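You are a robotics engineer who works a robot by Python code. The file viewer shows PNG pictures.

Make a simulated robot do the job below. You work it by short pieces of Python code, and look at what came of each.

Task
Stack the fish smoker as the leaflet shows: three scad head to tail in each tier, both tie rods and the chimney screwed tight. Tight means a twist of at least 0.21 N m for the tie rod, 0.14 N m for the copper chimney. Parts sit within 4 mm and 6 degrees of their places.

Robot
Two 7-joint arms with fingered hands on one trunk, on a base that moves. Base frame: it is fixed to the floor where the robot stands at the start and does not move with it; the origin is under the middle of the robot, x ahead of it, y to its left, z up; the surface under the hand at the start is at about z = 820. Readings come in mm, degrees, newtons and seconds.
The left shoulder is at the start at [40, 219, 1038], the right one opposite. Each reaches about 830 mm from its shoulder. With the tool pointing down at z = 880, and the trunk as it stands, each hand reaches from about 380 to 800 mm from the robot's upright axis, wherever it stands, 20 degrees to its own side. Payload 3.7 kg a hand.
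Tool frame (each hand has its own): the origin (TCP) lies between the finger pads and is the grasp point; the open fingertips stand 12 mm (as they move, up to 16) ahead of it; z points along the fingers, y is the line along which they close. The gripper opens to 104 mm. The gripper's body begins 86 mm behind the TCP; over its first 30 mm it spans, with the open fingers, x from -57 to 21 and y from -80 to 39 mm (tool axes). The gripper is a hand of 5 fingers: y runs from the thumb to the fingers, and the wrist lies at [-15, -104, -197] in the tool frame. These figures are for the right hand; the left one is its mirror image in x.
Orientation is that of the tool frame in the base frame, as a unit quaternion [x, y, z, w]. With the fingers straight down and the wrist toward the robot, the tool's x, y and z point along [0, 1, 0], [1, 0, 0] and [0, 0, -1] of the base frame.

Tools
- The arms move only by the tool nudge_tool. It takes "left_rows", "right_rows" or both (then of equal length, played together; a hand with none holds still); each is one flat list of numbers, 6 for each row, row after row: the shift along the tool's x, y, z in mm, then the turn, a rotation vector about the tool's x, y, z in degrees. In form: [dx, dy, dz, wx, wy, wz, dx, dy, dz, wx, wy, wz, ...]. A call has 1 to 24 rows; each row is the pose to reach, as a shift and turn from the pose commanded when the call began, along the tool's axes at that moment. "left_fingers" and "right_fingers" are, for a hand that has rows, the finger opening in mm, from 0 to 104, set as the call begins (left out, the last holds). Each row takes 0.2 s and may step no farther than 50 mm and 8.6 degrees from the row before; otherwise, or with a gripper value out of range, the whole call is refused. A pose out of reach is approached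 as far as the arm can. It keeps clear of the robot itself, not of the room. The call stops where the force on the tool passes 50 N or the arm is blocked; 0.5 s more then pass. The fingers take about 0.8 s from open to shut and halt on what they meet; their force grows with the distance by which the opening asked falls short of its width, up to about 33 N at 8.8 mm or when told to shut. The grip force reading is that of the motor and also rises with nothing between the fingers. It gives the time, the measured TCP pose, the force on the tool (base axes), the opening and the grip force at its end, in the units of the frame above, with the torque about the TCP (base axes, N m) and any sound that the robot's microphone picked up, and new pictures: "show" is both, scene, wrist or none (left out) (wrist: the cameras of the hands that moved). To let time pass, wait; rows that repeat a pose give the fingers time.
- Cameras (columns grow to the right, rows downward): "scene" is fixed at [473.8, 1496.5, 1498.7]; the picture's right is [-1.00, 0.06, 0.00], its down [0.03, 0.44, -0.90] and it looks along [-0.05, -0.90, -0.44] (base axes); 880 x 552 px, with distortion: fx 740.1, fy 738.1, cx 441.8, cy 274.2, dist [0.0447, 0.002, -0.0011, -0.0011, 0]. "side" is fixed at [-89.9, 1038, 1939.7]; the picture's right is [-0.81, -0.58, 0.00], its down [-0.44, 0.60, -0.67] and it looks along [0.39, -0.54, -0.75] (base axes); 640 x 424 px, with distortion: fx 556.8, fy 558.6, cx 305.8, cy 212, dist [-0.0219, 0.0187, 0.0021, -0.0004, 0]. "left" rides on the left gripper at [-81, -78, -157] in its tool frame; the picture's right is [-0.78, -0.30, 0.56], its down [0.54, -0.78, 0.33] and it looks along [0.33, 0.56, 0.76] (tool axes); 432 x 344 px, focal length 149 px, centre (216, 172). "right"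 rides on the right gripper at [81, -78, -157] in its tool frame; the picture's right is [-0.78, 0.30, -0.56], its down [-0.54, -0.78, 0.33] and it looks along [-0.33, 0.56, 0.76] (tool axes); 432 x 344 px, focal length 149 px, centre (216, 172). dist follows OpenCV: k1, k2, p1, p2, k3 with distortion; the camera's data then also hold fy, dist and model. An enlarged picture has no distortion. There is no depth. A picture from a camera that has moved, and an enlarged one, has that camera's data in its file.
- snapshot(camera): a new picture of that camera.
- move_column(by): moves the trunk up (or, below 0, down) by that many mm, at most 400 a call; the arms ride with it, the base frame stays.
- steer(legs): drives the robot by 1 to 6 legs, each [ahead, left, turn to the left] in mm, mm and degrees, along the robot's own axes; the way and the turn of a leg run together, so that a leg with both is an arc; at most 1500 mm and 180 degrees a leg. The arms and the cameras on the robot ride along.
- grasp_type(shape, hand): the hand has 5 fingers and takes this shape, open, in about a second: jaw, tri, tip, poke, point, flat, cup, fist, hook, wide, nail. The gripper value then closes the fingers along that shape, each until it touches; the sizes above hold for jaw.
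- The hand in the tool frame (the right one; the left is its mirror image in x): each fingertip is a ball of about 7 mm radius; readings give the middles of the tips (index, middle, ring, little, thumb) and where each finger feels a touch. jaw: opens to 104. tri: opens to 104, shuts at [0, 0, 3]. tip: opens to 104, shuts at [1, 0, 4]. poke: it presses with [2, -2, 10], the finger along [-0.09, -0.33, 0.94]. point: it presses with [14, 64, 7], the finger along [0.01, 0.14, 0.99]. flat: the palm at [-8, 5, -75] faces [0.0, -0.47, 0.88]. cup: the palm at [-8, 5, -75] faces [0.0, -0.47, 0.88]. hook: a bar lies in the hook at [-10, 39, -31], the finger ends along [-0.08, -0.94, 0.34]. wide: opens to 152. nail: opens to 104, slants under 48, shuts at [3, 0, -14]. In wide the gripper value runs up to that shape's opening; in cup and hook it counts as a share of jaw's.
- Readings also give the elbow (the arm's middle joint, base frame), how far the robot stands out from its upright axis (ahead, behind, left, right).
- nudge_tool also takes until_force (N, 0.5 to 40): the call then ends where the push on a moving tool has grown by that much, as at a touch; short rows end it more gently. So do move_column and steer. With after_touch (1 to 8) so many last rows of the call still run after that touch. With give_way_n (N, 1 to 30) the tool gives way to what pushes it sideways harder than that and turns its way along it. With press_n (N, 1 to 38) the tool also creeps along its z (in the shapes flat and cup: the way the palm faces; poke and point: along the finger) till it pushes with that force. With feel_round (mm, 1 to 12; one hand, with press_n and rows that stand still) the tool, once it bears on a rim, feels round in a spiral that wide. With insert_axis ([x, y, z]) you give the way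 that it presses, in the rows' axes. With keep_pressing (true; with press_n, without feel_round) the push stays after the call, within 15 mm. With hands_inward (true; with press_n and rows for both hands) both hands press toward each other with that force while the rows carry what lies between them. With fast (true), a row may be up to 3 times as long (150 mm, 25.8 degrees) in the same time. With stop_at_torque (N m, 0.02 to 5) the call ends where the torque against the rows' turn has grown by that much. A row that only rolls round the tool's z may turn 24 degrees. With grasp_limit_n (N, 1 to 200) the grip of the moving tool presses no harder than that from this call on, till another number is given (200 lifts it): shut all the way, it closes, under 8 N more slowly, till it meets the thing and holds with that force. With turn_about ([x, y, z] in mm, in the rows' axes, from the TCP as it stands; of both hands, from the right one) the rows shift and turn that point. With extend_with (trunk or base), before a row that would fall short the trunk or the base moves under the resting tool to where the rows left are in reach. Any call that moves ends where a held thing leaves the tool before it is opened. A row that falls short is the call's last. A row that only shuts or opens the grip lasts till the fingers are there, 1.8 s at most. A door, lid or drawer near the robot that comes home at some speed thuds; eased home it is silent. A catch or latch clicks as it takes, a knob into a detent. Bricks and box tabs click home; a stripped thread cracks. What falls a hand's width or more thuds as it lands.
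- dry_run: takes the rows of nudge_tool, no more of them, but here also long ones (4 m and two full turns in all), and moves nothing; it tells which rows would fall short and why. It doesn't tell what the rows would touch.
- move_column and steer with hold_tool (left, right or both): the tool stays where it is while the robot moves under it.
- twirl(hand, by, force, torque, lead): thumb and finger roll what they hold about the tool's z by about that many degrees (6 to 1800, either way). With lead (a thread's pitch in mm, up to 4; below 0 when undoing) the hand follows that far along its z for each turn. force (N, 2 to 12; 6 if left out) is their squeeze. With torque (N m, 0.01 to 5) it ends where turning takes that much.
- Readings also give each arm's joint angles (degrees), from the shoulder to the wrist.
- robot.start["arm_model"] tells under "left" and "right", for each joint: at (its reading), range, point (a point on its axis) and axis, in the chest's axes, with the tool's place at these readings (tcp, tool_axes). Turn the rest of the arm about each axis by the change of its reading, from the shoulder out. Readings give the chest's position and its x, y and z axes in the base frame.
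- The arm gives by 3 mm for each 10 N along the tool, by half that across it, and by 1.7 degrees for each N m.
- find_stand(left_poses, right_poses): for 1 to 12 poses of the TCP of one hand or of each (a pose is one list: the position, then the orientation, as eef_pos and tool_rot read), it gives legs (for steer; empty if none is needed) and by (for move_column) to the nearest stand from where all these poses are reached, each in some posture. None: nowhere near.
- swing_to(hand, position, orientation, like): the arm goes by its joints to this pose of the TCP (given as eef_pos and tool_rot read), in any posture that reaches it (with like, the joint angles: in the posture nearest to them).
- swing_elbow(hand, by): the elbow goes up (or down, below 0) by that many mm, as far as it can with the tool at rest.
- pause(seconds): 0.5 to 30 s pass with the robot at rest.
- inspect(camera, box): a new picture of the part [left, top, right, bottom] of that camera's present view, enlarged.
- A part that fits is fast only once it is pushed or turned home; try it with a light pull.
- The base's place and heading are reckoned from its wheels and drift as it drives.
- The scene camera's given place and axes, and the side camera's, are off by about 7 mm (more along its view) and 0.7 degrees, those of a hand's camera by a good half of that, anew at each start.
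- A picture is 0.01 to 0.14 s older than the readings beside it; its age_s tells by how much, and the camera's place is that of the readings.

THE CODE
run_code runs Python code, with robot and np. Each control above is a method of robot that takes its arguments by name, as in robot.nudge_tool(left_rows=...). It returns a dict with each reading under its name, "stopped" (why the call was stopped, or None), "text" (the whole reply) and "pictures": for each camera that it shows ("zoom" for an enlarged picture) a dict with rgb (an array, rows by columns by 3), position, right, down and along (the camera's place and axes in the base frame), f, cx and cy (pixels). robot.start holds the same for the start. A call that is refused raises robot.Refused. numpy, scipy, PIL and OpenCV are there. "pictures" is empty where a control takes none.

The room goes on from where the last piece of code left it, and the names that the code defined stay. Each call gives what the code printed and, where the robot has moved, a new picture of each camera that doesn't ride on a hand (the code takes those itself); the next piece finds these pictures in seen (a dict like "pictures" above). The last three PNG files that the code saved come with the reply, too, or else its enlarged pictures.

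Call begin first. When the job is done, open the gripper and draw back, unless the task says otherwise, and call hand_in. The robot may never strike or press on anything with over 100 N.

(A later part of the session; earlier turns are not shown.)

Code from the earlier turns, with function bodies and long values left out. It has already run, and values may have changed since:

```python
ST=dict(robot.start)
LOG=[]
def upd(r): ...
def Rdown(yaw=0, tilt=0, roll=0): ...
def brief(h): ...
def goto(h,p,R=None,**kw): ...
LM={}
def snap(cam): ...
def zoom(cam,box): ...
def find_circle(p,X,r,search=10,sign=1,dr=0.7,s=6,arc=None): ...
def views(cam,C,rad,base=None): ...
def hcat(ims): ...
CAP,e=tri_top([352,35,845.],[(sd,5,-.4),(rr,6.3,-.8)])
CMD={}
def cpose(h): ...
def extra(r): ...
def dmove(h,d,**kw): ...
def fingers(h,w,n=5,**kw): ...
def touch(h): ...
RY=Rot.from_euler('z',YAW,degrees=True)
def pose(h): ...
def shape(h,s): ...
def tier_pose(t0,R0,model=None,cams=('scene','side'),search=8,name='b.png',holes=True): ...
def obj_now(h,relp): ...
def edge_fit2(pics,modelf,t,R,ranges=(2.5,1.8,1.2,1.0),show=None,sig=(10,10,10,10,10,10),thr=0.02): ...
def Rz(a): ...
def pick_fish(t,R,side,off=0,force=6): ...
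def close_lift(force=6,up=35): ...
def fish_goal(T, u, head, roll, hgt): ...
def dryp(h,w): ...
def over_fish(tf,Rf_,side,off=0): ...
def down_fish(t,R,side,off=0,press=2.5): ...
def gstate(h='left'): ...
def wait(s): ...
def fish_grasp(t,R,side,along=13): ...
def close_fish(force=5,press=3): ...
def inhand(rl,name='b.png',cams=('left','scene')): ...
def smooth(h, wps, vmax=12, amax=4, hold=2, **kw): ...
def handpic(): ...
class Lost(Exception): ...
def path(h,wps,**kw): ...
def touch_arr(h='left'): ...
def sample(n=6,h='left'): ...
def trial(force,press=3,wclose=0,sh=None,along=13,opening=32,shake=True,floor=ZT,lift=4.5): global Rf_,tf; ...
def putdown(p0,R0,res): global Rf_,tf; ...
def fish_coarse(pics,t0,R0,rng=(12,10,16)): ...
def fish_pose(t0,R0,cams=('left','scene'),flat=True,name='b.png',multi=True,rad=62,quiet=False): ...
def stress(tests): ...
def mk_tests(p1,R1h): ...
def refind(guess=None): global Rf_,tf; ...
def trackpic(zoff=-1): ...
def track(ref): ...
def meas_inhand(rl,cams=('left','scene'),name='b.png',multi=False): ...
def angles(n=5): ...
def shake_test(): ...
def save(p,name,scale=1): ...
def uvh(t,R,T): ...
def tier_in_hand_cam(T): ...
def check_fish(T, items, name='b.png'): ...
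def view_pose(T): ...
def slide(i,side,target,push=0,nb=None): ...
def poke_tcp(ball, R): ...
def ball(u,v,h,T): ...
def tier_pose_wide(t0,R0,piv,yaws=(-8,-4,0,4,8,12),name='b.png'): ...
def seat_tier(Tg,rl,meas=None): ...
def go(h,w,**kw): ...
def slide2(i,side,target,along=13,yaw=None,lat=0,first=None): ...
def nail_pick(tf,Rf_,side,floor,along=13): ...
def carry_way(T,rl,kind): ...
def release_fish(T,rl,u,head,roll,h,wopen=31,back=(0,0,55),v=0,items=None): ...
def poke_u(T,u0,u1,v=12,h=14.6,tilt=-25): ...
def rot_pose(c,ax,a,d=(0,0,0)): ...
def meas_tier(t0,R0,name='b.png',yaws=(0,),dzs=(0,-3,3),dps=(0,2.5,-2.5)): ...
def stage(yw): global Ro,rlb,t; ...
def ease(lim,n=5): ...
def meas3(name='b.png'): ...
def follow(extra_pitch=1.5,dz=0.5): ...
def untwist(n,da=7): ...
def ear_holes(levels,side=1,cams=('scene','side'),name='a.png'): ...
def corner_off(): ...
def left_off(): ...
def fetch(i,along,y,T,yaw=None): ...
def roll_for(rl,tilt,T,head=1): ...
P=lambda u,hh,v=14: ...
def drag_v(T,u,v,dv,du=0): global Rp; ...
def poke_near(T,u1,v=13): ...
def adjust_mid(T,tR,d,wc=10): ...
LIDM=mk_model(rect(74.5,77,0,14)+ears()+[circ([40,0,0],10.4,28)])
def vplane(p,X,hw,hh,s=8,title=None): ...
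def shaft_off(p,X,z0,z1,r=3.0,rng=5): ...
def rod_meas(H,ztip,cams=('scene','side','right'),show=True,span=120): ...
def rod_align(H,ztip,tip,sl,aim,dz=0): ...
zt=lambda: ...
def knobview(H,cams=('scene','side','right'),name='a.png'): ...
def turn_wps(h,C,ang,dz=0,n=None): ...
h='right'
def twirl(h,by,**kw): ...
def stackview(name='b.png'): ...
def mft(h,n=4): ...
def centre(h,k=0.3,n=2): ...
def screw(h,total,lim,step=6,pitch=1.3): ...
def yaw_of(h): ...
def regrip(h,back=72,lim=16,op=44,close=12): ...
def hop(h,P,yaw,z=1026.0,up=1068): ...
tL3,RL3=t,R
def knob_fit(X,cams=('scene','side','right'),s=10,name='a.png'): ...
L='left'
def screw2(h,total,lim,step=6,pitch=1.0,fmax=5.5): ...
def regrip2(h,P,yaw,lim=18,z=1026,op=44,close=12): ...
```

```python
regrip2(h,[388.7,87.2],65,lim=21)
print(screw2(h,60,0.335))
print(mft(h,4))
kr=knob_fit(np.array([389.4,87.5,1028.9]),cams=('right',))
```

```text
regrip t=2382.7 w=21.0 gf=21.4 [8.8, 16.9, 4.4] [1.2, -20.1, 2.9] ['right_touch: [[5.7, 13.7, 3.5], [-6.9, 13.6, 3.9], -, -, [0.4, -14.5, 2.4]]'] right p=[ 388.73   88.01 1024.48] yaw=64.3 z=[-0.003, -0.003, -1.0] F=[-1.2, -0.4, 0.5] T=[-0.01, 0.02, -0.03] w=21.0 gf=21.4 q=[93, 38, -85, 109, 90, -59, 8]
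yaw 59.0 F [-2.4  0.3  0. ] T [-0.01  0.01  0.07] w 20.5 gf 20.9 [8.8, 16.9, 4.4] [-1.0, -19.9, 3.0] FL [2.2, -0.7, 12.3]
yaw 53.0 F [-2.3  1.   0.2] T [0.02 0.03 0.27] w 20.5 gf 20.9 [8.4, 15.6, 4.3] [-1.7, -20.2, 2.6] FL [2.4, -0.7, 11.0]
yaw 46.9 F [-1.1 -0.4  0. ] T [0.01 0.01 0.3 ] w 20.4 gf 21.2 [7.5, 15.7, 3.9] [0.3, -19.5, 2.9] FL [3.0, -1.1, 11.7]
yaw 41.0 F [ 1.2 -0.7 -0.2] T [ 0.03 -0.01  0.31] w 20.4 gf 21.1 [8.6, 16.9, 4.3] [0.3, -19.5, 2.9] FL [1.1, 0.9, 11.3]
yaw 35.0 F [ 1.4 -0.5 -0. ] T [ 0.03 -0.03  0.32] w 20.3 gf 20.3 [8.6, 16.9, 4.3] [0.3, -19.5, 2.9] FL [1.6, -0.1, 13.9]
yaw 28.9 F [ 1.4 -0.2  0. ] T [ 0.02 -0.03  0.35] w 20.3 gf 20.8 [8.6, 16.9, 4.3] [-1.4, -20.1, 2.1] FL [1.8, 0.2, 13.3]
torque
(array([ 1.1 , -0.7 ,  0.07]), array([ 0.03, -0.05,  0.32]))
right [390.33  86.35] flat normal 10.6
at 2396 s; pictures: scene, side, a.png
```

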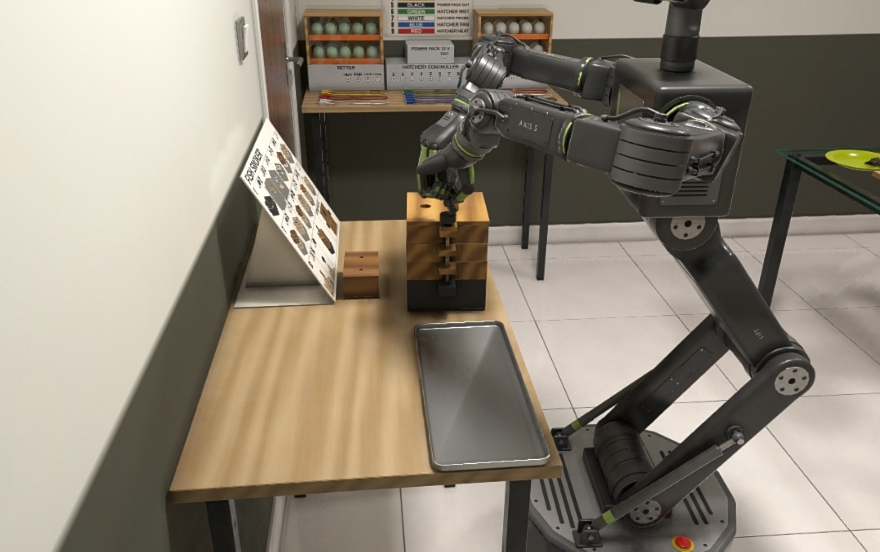

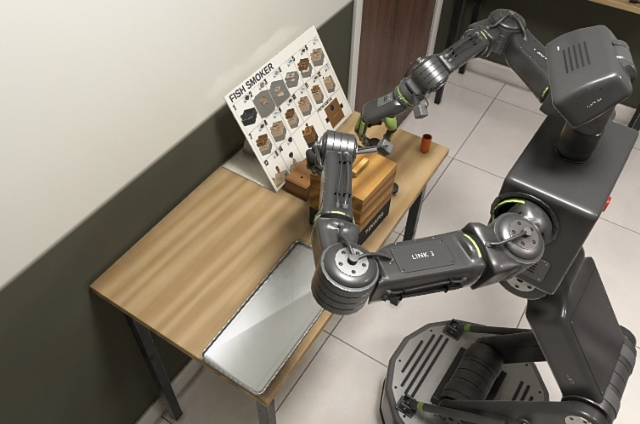

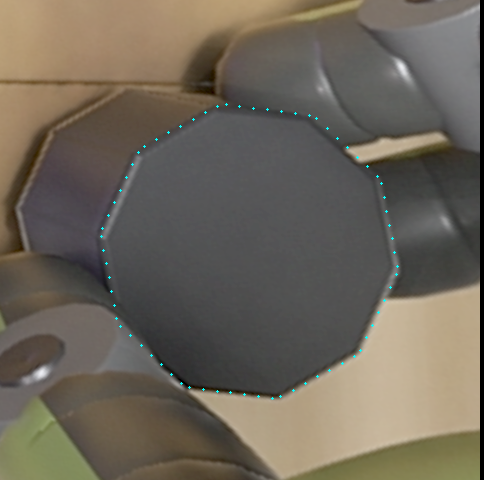

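```python
regrip2(h,[388.8,87.2],47+0,lim=26,close=8)
fingers(h,8,3,grasp_limit_n=26); print(gstate(h))
print(screw2(h,54,0.42))
print(mft(h,4))
kr=knob_fit(np.array([389.4,87.5,1028.8]),cams=('right',))
```

```text
regrip t=2401.7 w=20.3 gf=18.5 [8.6, 15.1, 4.7] [0.8, -20.3, 3.7] ['right_touch: [[6.7, 12.2, 3.7], [-6.6, 14.3, 4.1], -, -, [-0.3, -15.4, 2.9]]'] right p=[ 389.04   86.91 1025.28] yaw=46.5 z=[0.001, 0.004, -1.0] F=[-1.0, 0.4, -0.2] T=[0.0, 0.0, -0.05] w=20.3 gf=18.5 q=[96, 38, -87, 115, 77, -62, 35]
t=2402.5 w=20.4 gf=18.5 [8.6, 15.1, 4.7] [0.8, -20.3, 3.7] ['right_touch: [[6.8, 11.9, 4.8], [-7.3, 14.7, 3.7], -, -, [-0.2, -14.2, 3.0]]']
yaw 40.8 F [-1.5  2.6  0.2] T [ 0.04 -0.04  0.12] w 19.3 gf 26.5 [10.7, 16.0, 4.6] [-1.6, -18.9, 1.7] FL [-0.3, 0.5, 12.6]
yaw 35.3 F [-2.4  2.1 -0.2] T [0.04 0.02 0.34] w 18.6 gf 26.0 [9.0, 15.0, 4.5] [-1.5, -18.8, 1.4] FL [0.0, -0.1, 12.7]
yaw 28.9 F [ 4.2  8.9 -0.4] T [0.01 0.01 0.19] w 14.7 gf 26.0 [7.2, 11.3, 3.6] [15.1, 8.3, -8.1] FL [0.9, -2.8, 11.8]
side
(array([11.5 , 11.55, -0.25]), array([ 0.01, -0.  , -0.11]))
right [388.33  85.62] flat normal 7.5
at 2411 s; pictures: scene, side, a.png
```

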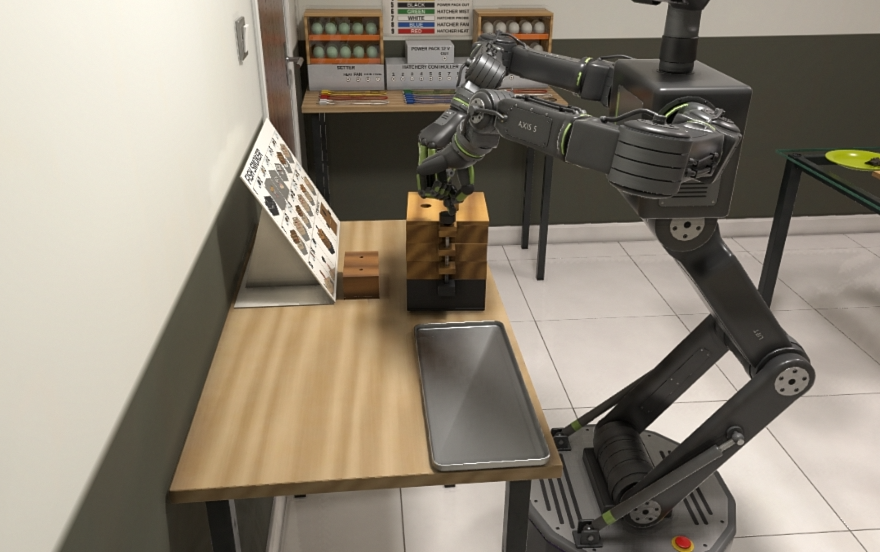

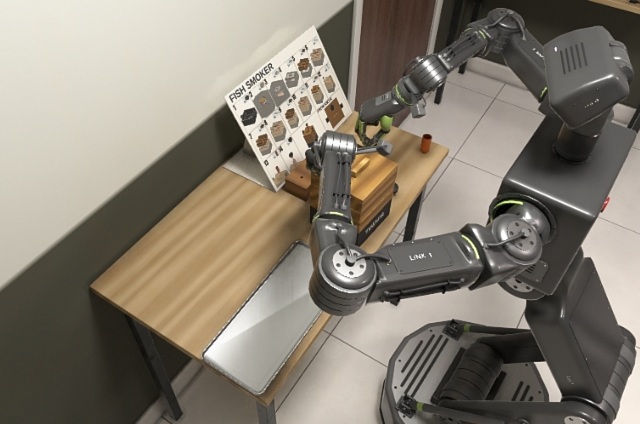

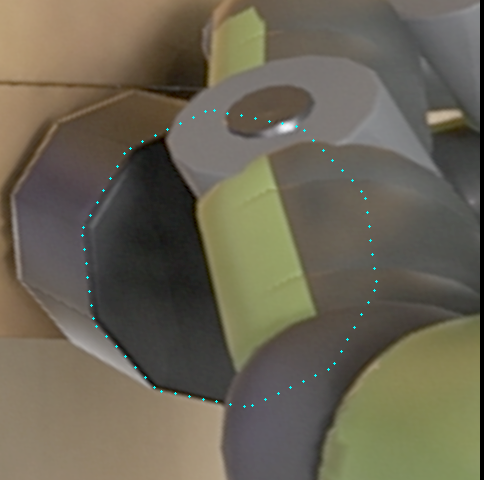

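```python
fingers(h,50,5,grasp_limit_n=16); print(brief(h),gstate(h))
dmove(h,[0,0,25],step=4,until_force=3)
dmove(h,[0,0,40],step=10,hold=1,quiet=True)
CMD.pop(L,None); dmove(L,[0,0,12],step=3,quiet=True); dmove(L,[0,0,40],step=10,quiet=True)
p0,R0=cpose(L)
go(L,[([380,420,1090],R0),([320,620,1085],Rdown(10)),([300,640,960],Rdown(10))],vmax=18)
t,R=tier_pose(tL3,RL3,model=LIDM,search=6); print('lid shift',RY.inv().apply(t-tL3))
tL4,RL4=t,R
XR=tL4+RL4.apply([1.5,-92,0]); XR[2]=1028.8
XL=tL4+RL4.apply([1.5,92,0]); XL[2]=1028.8
kr=knob_fit(XR,name=None); kl=knob_fit(XL,cams=('scene','side'),name=None)
stackview('a.png')
```

```text
right p=[ 392.13   90.22 1029.18] yaw=28.2 z=[0.008, 0.002, -1.0] F=[0.6, 0.4, -0.5] T=[-0.02, 0.03, -0.01] w=50.3 gf=0.1 q=[99, 34, -89, 117, 68, -71, 60] t=2412.8 w=50.3 gf=0.1 [9.0, 31.1, 3.5] [-0.5, -33.7, 3.5] []
right p=[ 387.74   86.11 1051.88] yaw=28.7 z=[-0.002, -0.003, -1.0] F=[-0.2, -0.4, 0.2] T=[-0.04, -0.03, 0.0] w=50.3 gf=0.1 q=[101, 34, -87, 117, 72, -73, 58]
left p=[298.9  640.2  957.18] yaw=9.9 z=[-0.001, -0.007, -1.0] F=[-0.2, 0.2, -0.4] T=[0.0, 0.02, 0.01] w=0.0 gf=0.0 q=[105, 109, -102, 114, 76, -58, 18]
tier [ 388.31  178.13 1009.17] rot [-0.15 -0.23 -4.72] inl 0.72
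lid shift [-1.01 -1.38 -0.13]
scene [386.47  84.69] flat normal 5.0
side [386.64  86.24] flat normal 4.4
right [386.67  87.02] flat normal 4.7
scene [393.04 269.6 ] flat normal 5.9
side [392.99 270.19] flat normal 8.3
at 2427 s; pictures: scene, side, b.png, a.png
```

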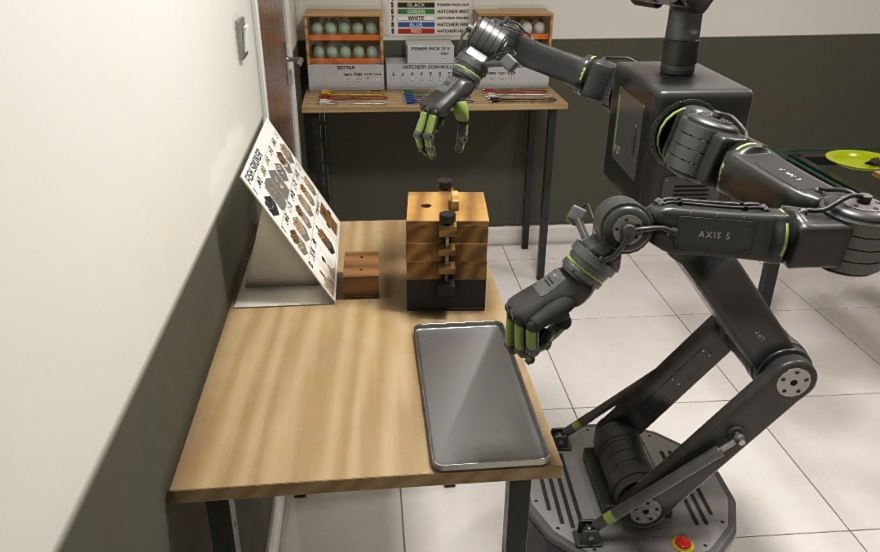

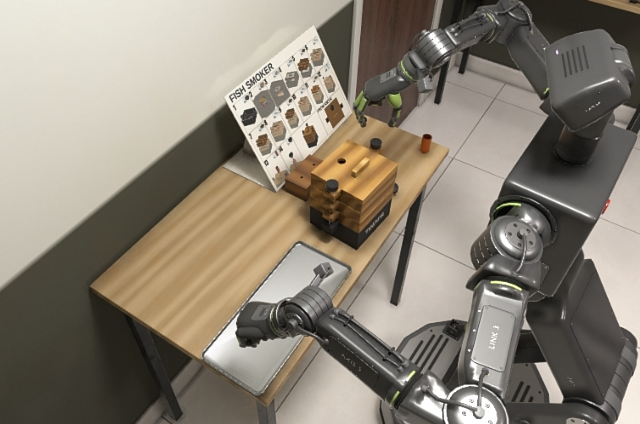

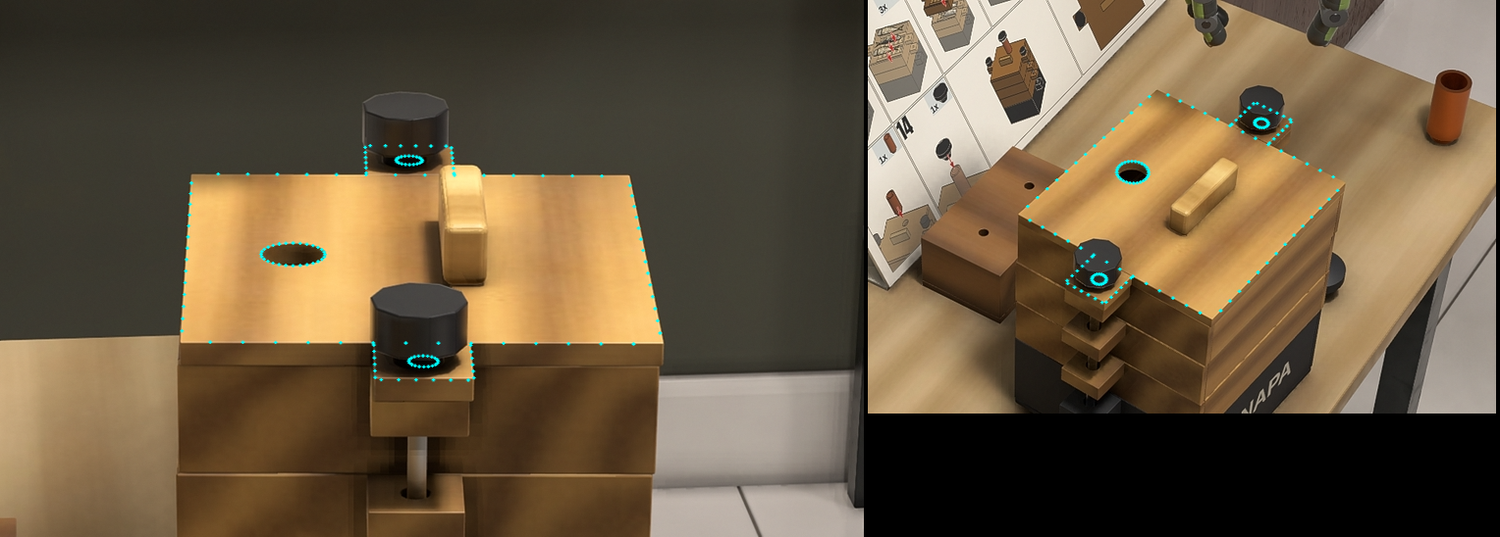

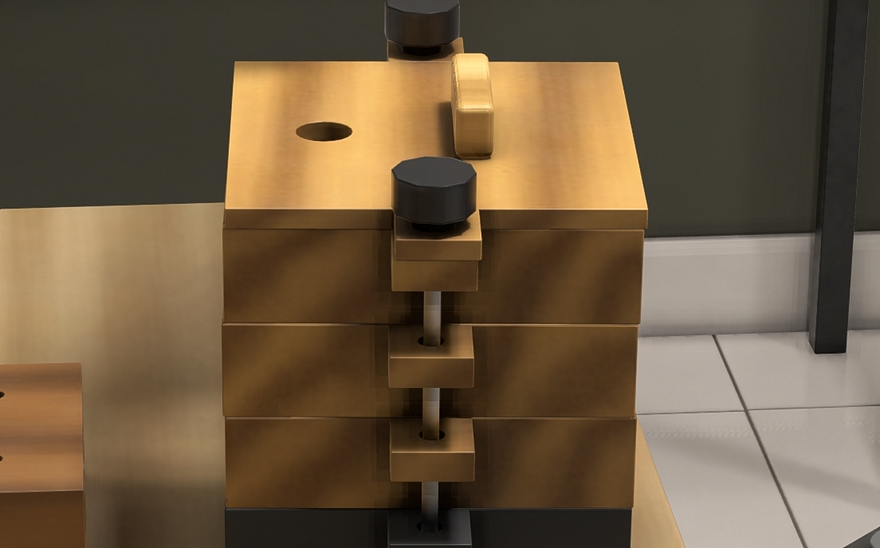

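```python
CH=np.array([355.5,-177.7,879.]); print(LM['chim'],CAP)
ims=[]
for c in ('scene','side'):
    p=views(c,CH+[0,0,-28],45)[1]; ims.append(vplane(p,CH+[0,0,-25],28,42,6,c))
p=views('side',np.array([CAP[0],CAP[1],835.]),45)[1]; ims.append(vplane(p,np.array([CAP[0],CAP[1],844.]),35,42,6,'cap'))
save(hcat(ims),'a.png')
save(zoom('side',[255,95,345,195])['rgb'],'b.png')
for yaw in (-20,0,20,40):
    Rc=Rdown(yaw); print(yaw,dryp(h,[([360,-100,1090],Rc),([CH[0],CH[1],1000],Rc),([CH[0],CH[1],868],Rc)]))
```

```text
[ 355.47 -177.67  878.93] [351.92  28.93 843.93]
-20 every row is in reach
0 every row is in reach
20 every row is in reach
40 every row is in reach
at 2427 s; pictures: scene, side, a.png, b.png
```

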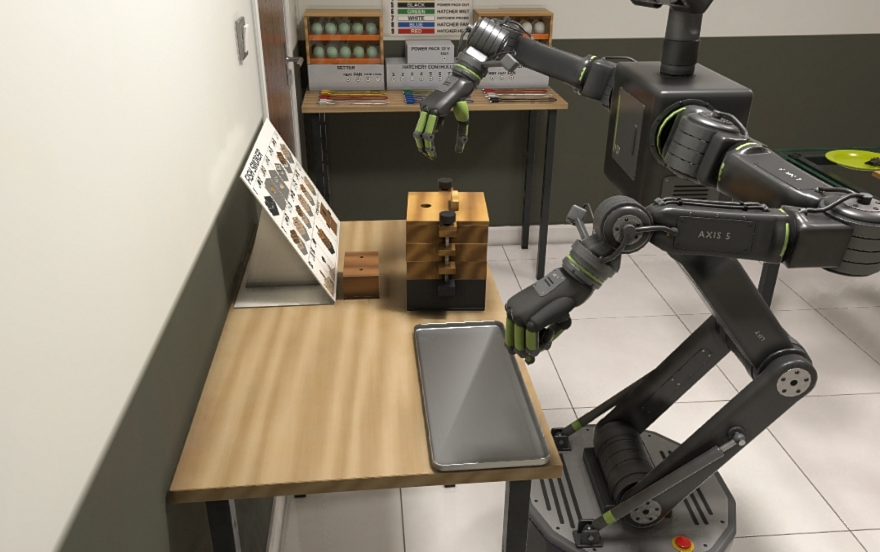

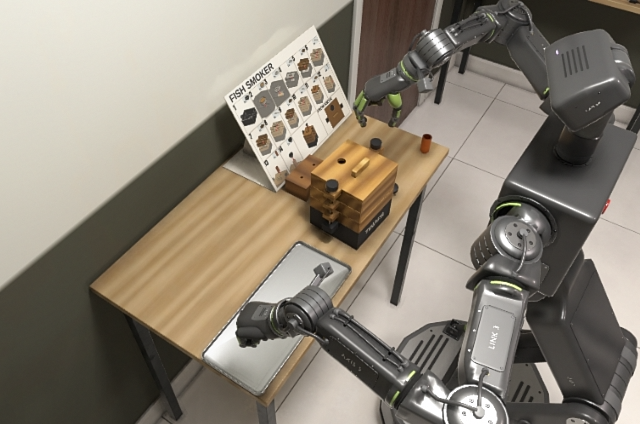

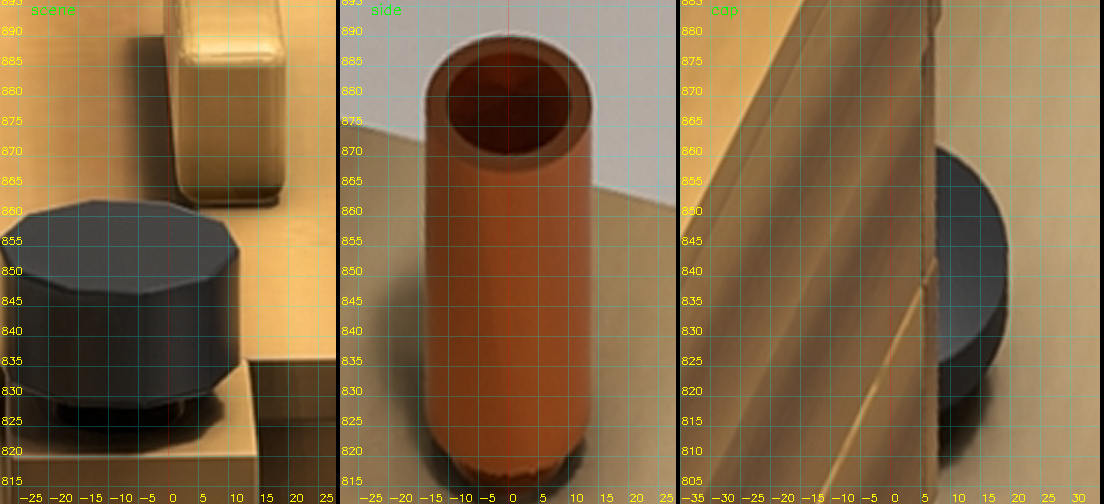

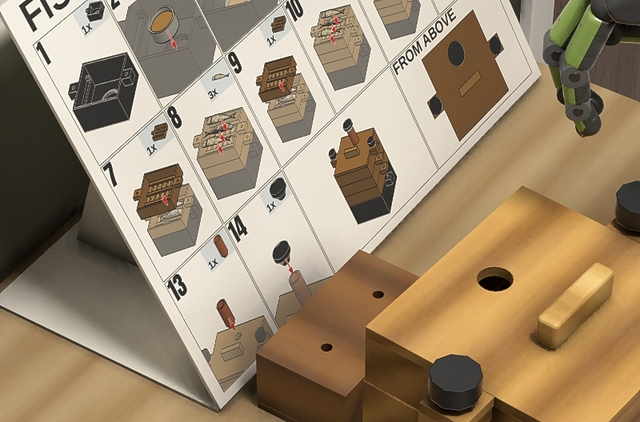

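```python
Rc=Rdown(20)
fingers(h,50,1)
go(h,[([370,-20,1090],Rc),([CH[0],CH[1],1020],Rc),([CH[0]-0.5,CH[1]-0.7,910],Rc)],vmax=16)
ims=[]
for c in ('side','right'):
    p=views(c,CH,30)[1]; Y,rr_,sc,vis=find_circle(p,CH,10.5,5,1,0.5,s=8); print(c,Y.round(1),rr_,round(sc,2)); ims.append(vis)
save(hcat(ims),'a.png')
save(snap('right')['rgb'],'b.png')
```

```text
right p=[ 354.37 -179.71  910.78] yaw=19.8 z=[-0.001, -0.002, -1.0] F=[-0.3, -0.5, -1.3] T=[0.02, 0.01, -0.01] w=50.3 gf=0.1 q=[80, 83, -92, 126, 63, -48, 32]
side [ 355.4 -177.5  879. ] 10.326237257509053 0.68
right [ 356.3 -179.4  879. ] 10.352196208296519 0.91
at 2434 s; pictures: scene, side, a.png, b.png
```

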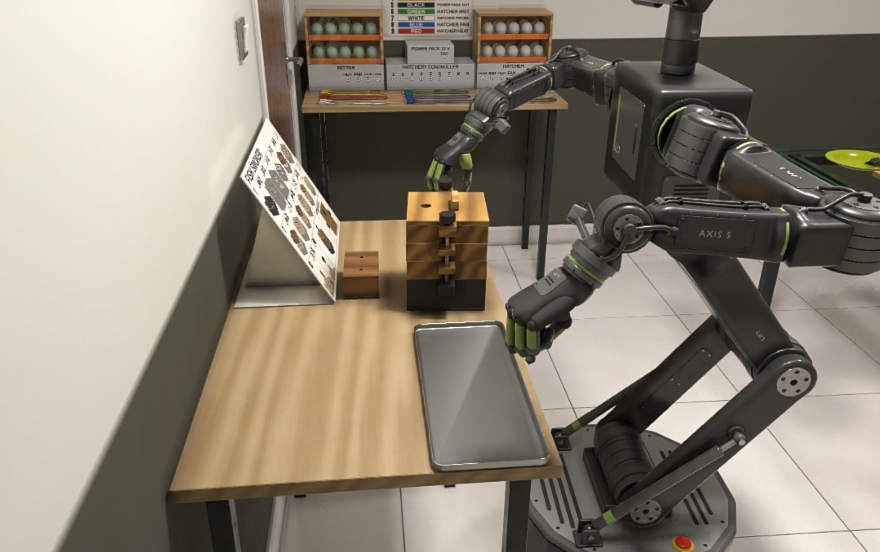

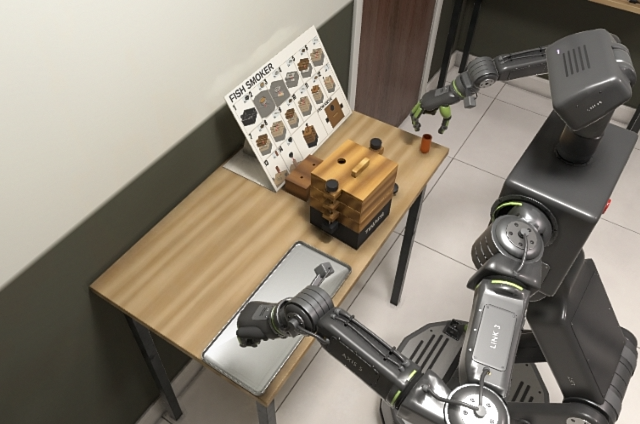

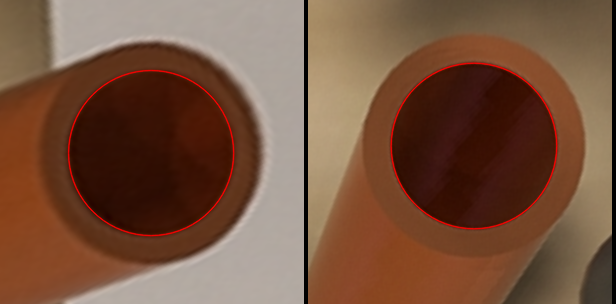

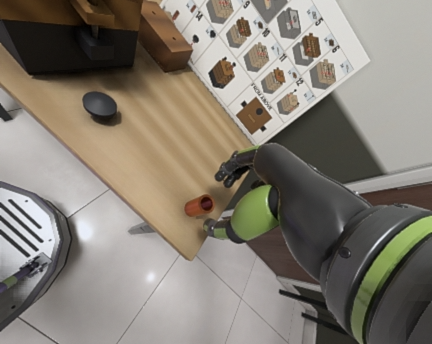

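```python
r=goto(h,[355.0,-178.5,868.5],Rc,step=5,until_force=3)
if not r['stopped']:
    fingers(h,36,3); fingers(h,15,7,grasp_limit_n=8); print(gstate(h),brief(h))
    dmove(h,[0,0,25],step=5,hold=1); print(gstate(h))
ims=[]
for c in ('side','right'):
    X=pose(h)[0]+[0,0,-20]; p=views(c,X,55)[1]; ims.append(vplane(p,X,40,50,5,c))
save(hcat(ims),'a.png')
```

```text
right p=[ 355.07 -178.91  868.28] yaw=19.8 z=[-0.001, -0.002, -1.0] F=[0.8, -0.9, 0.3] T=[0.01, -0.02, -0.01] w=50.3 gf=0.2 q=[78, 81, -99, 124, 55, -42, 37]
t=2439.1 w=21.9 gf=5.5 [7.9, 17.1, 3.8] [1.4, -18.8, 2.9] ['right_touch: [[5.6, 12.3, 3.7], [-5.9, 13.3, 4.1], -, -, [-0.2, -12.6, 2.7]]'] right p=[ 355.17 -178.81  868.28] yaw=19.8 z=[-0.001, -0.002, -1.0] F=[0.7, 0.0, 0.6] T=[-0.02, -0.02, -0.01] w=21.9 gf=5.5 q=[78, 81, -99, 124, 55, -42, 37]
right p=[ 354.46 -177.91  892.98] yaw=19.8 z=[-0.001, -0.002, -1.0] F=[-0.5, 0.0, -0.8] T=[0.01, -0.05, 0.01] w=21.2 gf=5.6 q=[81, 82, -96, 125, 59, -45, 34]
t=2440.6 w=21.2 gf=5.6 [8.9, 16.5, 3.8] [1.4, -18.8, 2.9] ['right_touch: [[6.2, 11.6, 4.0], [-6.4, 12.4, 3.9], -, -, [0.1, -13.4, 3.0]]']
at 2441 s; pictures: scene, side, a.png
```

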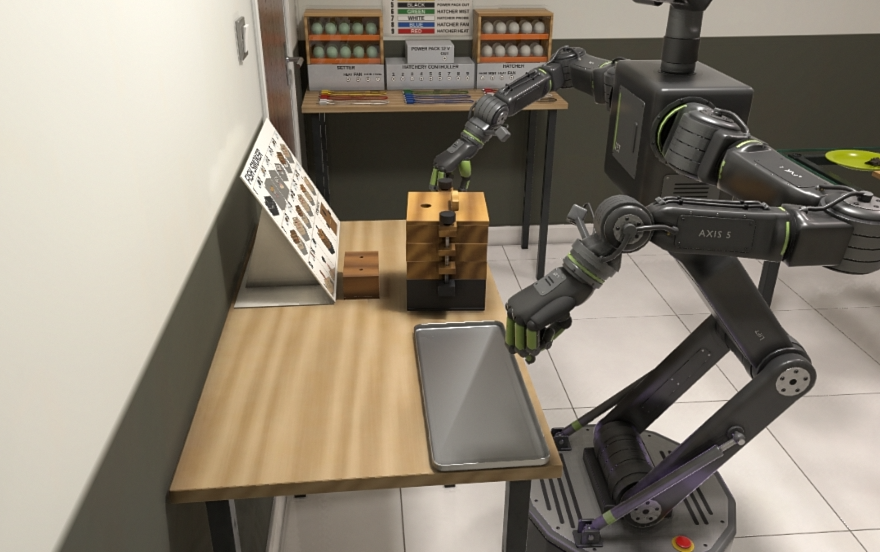

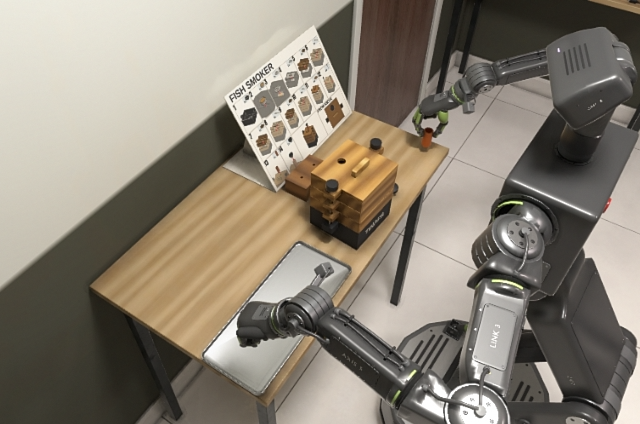

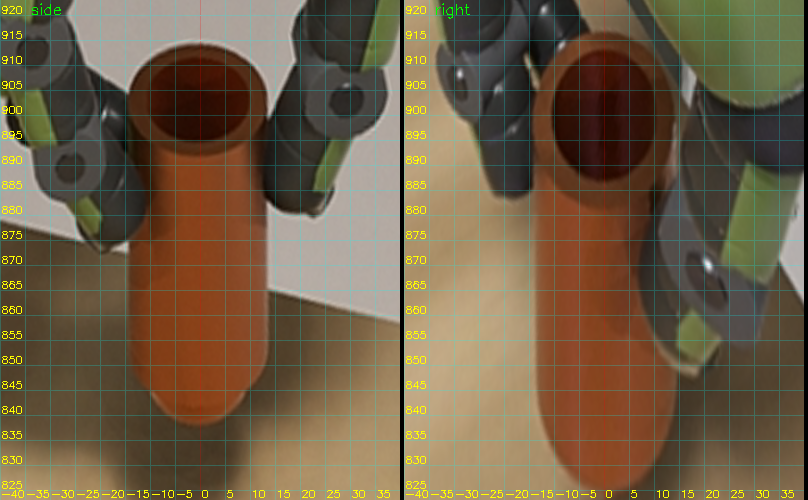

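```python
HC=tL4+RL4.apply([40,0,0]); print(HC)
for c in ('scene','side'):
    p=views(c,HC,30)[1]; Y,rr_,sc,vis=find_circle(p,HC,10.3,4,1,0.5,s=8); print(c,Y.round(1),round(rr_,2),round(sc,2))
fingers(h,11,3,grasp_limit_n=9); print(gstate(h))
Rc2=Rdown(45)
go(h,[([360,-170,1000],Rc),([380,-80,1110],Rc),([HC[0],HC[1],1112],Rc2),([HC[0]-0.6,HC[1]-0.6,1064],Rc2)],vmax=14); print(gstate(h))
ims=[]
for c in ('scene','side','right'):
    X=HC+[0,0,30]; p=views(c,X,50)[1]; ims.append(vplane(p,X,26,48,6,c))
save(hcat(ims),'a.png')
```

```text
[ 428.28  176.73 1009.34]
scene [ 428.2  176.9 1009.3] 10.27 0.81
side [ 428.1  176.8 1009.3] 10.33 0.75
t=2441.3 w=21.0 gf=6.2 [8.9, 16.5, 3.8] [-0.3, -19.0, 3.5] ['right_touch: [[6.0, 11.3, 4.1], [-6.6, 13.0, 3.8], -, -, [-1.1, -13.4, 3.0]]']
right p=[ 427.63  175.45 1063.98] yaw=44.9 z=[0.003, 0.001, -1.0] F=[0.4, -0.2, -0.3] T=[0.0, -0.01, 0.02] w=22.3 gf=5.8 q=[100, 20, -85, 96, 80, -66, 36]
t=2452.4 w=22.3 gf=5.8 [8.9, 16.5, 3.8] [0.6, -17.8, 1.7] ['right_touch: [[6.5, 11.9, 4.3], [-6.1, 12.9, 4.2], -, -, [-0.1, -13.3, 3.0]]']
at 2452 s; pictures: scene, side, a.png
```

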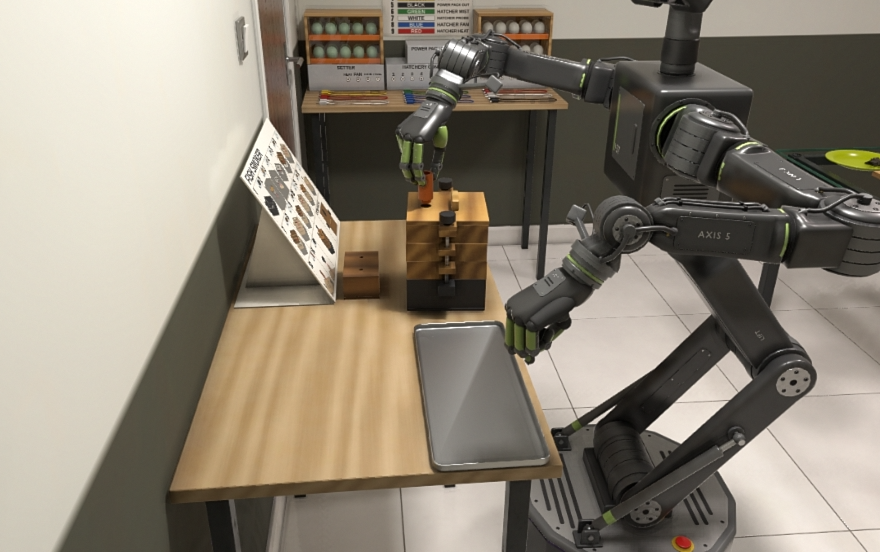

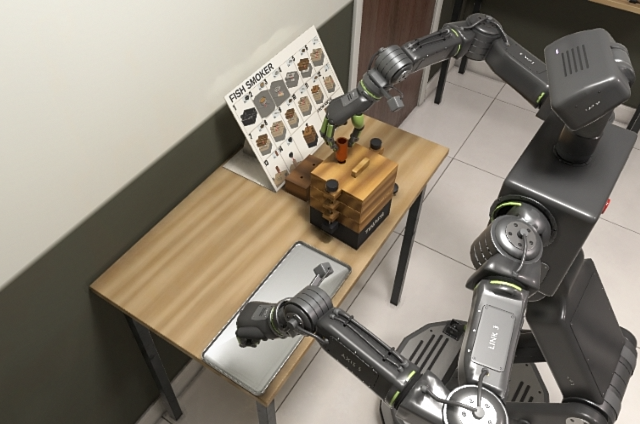

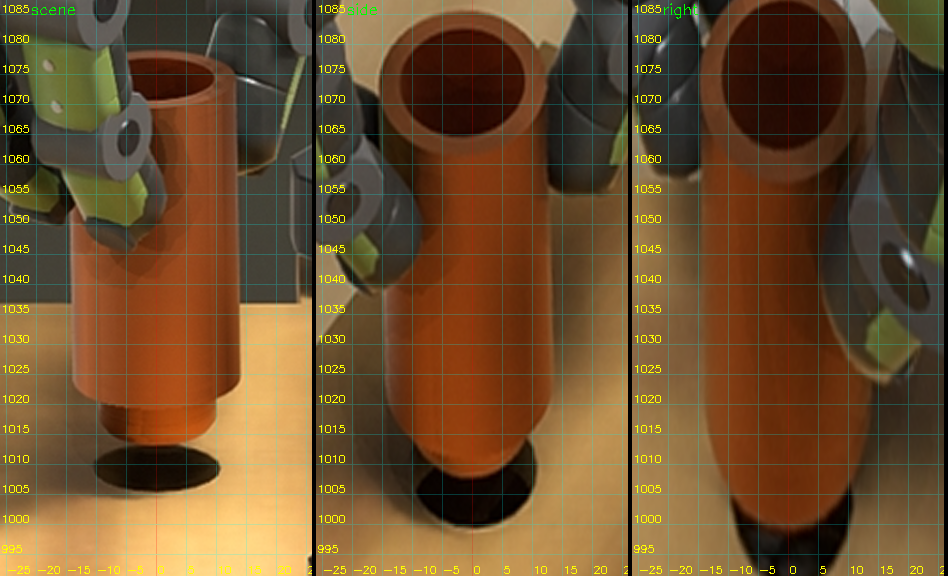

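```python
rod_align(HC,1017,np.array([-0.3,0.7]),np.radians([1.1,0.2]),HC[:2],dz=-4)
r=dmove(h,[0,0,-13],step=0.8,until_force=2.5); print(gstate(h))
wait(0.5); print(brief(h))
def chimview(name='a.png',cams=('scene','side','right')):
    ims=[]
    for c in cams:
        X=HC+[0,0,28]; p=views(c,X,50)[1]; ims.append(vplane(p,X,24,44,7,c))
    save(hcat(ims),name)
chimview()
```

```text
> stopped in row 12 (right hand): the force on the tool changed by as much as was asked; the commanded pose now lies on the row's line, as far along as the tool got
STOPPED: stopped in row 12 (right hand): the force on the tool changed by as much as was asked; the commanded pose now lies on the row's line, as far along as the tool got
right p=[ 427.32  176.95 1055.58] yaw=44.8 z=[0.02, 0.007, -1.0] F=[-0.7, 0.2, 1.7] T=[0.01, -0.03, -0.03] w=22.4 gf=7.7 q=[99, 21, -86, 98, 77, -65, 37]
t=2456.5 w=22.4 gf=7.7 [7.8, 17.2, 2.7] [0.0, -18.8, 2.4] ['right_touch: [[5.6, 12.4, 3.0], [-6.3, 12.8, 4.3], -, -, [-0.3, -12.9, 2.9]]']
right p=[ 427.12  177.05 1055.78] yaw=44.9 z=[0.02, 0.007, -1.0] F=[-0.9, -0.2, 1.2] T=[-0.02, -0.03, 0.02] w=21.6 gf=6.1 q=[99, 21, -86, 98, 77, -65, 37]
at 2457 s; pictures: scene, side, a.png
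```

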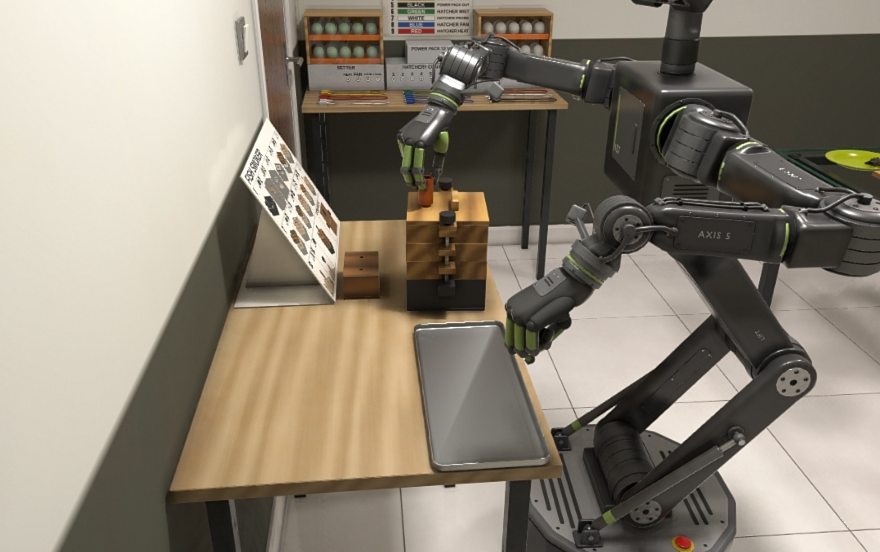

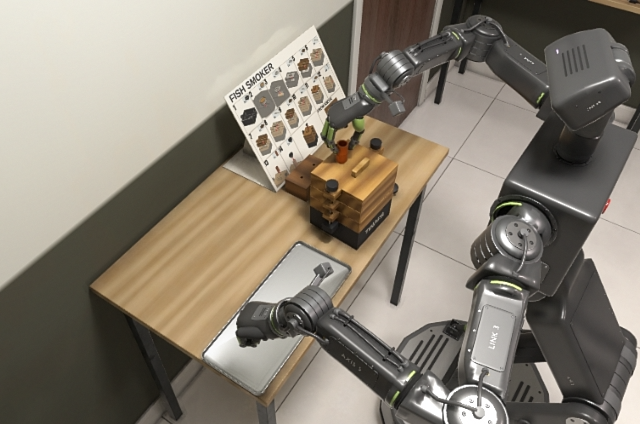

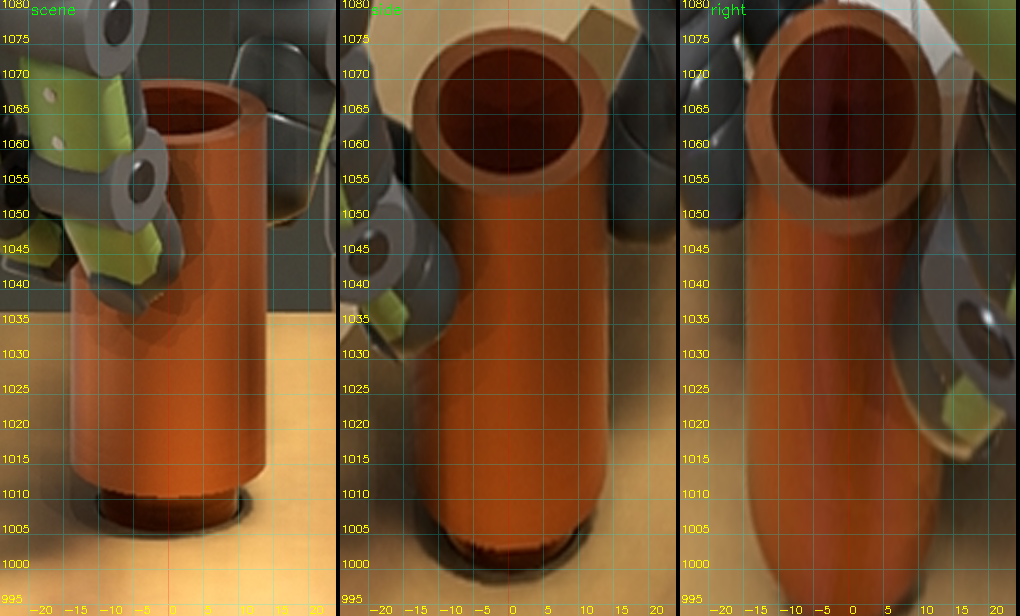

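```python
def chim_z():
    out=[]
    p=views('side',HC+[0,0,55],30)[1]
    best=None
    for z in np.arange(1056,1068,3.):
        X=np.array([HC[0],HC[1],z]); Y,rr_,sc,vis=find_circle(p,X,10.35,2.5,1,0.2,s=8)
        if best is None or sc>best[0]: best=(sc,Y)
    Y=best[1]; d=Y-p['position']; s=((HC[:2]-p['position'][:2])@d[:2])/(d[:2]@d[:2]); Q=p['position']+s*d
    return 'chimney top z %.2f, side off %.2f (%.2f)'%(Q[2],np.linalg.norm(Q[:2]-HC[:2]),best[0])
print(chim_z())
for k in range(2):
    r=path(h,turn_wps(h,cpose(h)[0],-30,dz=-0.2),astep=6,hold=2,stop_at_torque=0.1); print(gstate(h)); print(mft(h,2))
    if r['stopped']: break
print(chim_z()); chimview()
```

```text
chimney top z 1065.40, side off 0.02 (0.78)
right p=[ 427.32  177.05 1055.78] yaw=15.2 z=[0.02, -0.007, -1.0] F=[-1.0, 0.6, -0.3] T=[-0.04, 0.05, 0.03] w=21.0 gf=6.2 q=[103, 14, -89, 100, 67, -81, 73]
t=2458.7 w=21.0 gf=6.2 [8.2, 16.5, 3.7] [-0.1, -19.1, 3.9] ['right_touch: [[5.1, 13.0, 4.3], [-6.3, 13.0, 4.3], -, -, [-1.5, -12.1, 3.0]]']
(array([-0.45,  0.85,  0.  ]), array([-0.01,  0.03,  0.04]))
right p=[ 427.42  177.25 1055.58] yaw=-14.7 z=[0.012, -0.016, -1.0] F=[-0.8, 0.3, -0.6] T=[-0.02, -0.02, 0.03] w=21.0 gf=7.0 q=[105, 4, -91, 92, 68, -98, 100]
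t=2461.4 w=21.0 gf=7.0 [8.2, 16.5, 3.7] [-0.1, -19.1, 3.9] ['right_touch: [[5.2, 13.1, 4.2], [-6.3, 13.4, 4.2], -, -, [-0.4, -13.4, 2.2]]']
(array([-0.25, -0.6 ,  0.4 ]), array([0.01, 0.01, 0.05]))
chimney top z 1065.09, side off 0.04 (0.64)
at 2462 s; pictures: scene, side, a.png
```

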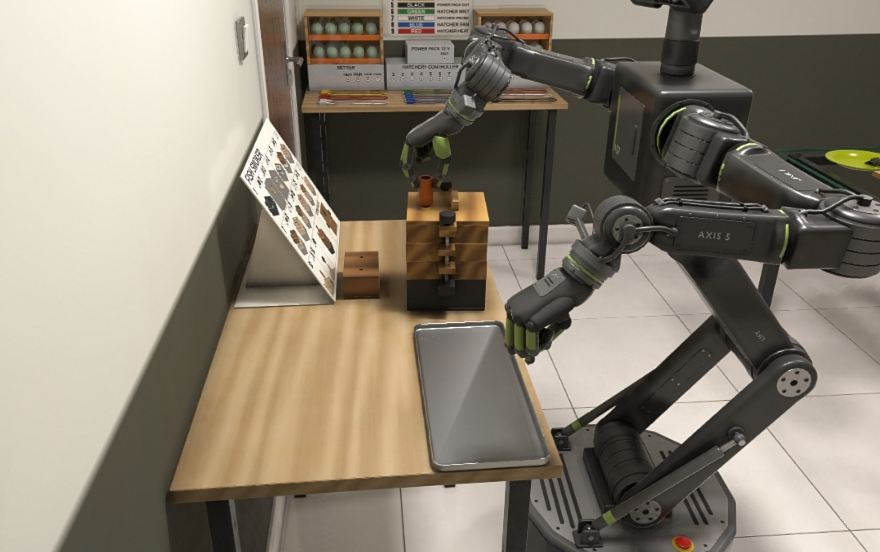

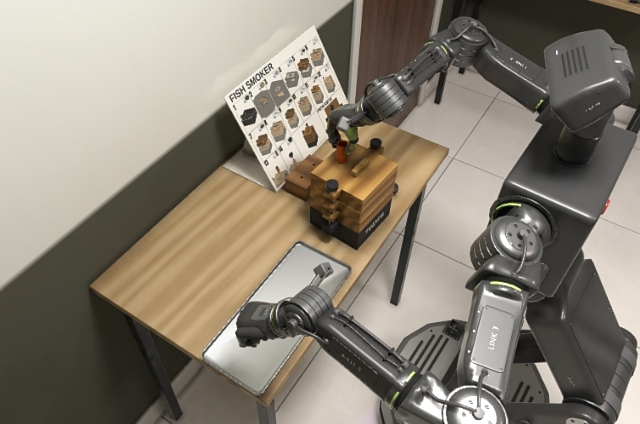

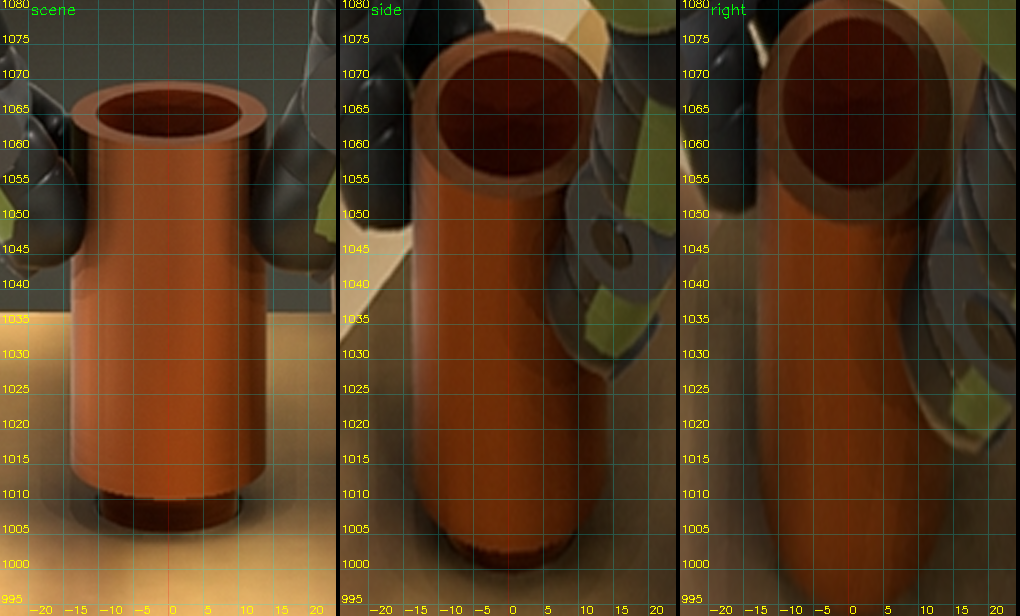

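```python
fingers(h,46,4)
goto(h,[427.5,176.6,1086],Rdown(-14),step=6,quiet=True)
goto(h,[427.5,176.3,1086],Rdown(22),astep=6,hold=1,quiet=True)
shape(h,'tip'); fingers(h,44,4)
goto(h,[427.5,176.3,1058],Rdown(22),step=4,until_force=3)
r=twirl(h,720,force=6,torque=0.1,lead=2.0)
print(chim_z()); chimview()
```

```text
right p=[ 428.03  175.35 1057.18] yaw=22.0 z=[-0.002, -0.003, -1.0] F=[-0.5, -1.2, 0.5] T=[-0.01, 0.03, -0.03] w=44.0 gf=0.0 q=[101, 16, -87, 99, 69, -78, 64]
  > fingers rolled: 718.0
  > strokes: 17
right p=[ 426.93  175.65 1054.28] yaw=22.0 z=[-0.002, -0.003, -1.0] F=[-0.7, -0.1, 0.3] T=[-0.03, 0.01, -0.02] w=31.5 gf=0.0 q=[101, 16, -87, 99, 68, -78, 65]
chimney top z 1059.74, side off 0.03 (0.75)
at 2509 s; pictures: scene, side, a.png
```

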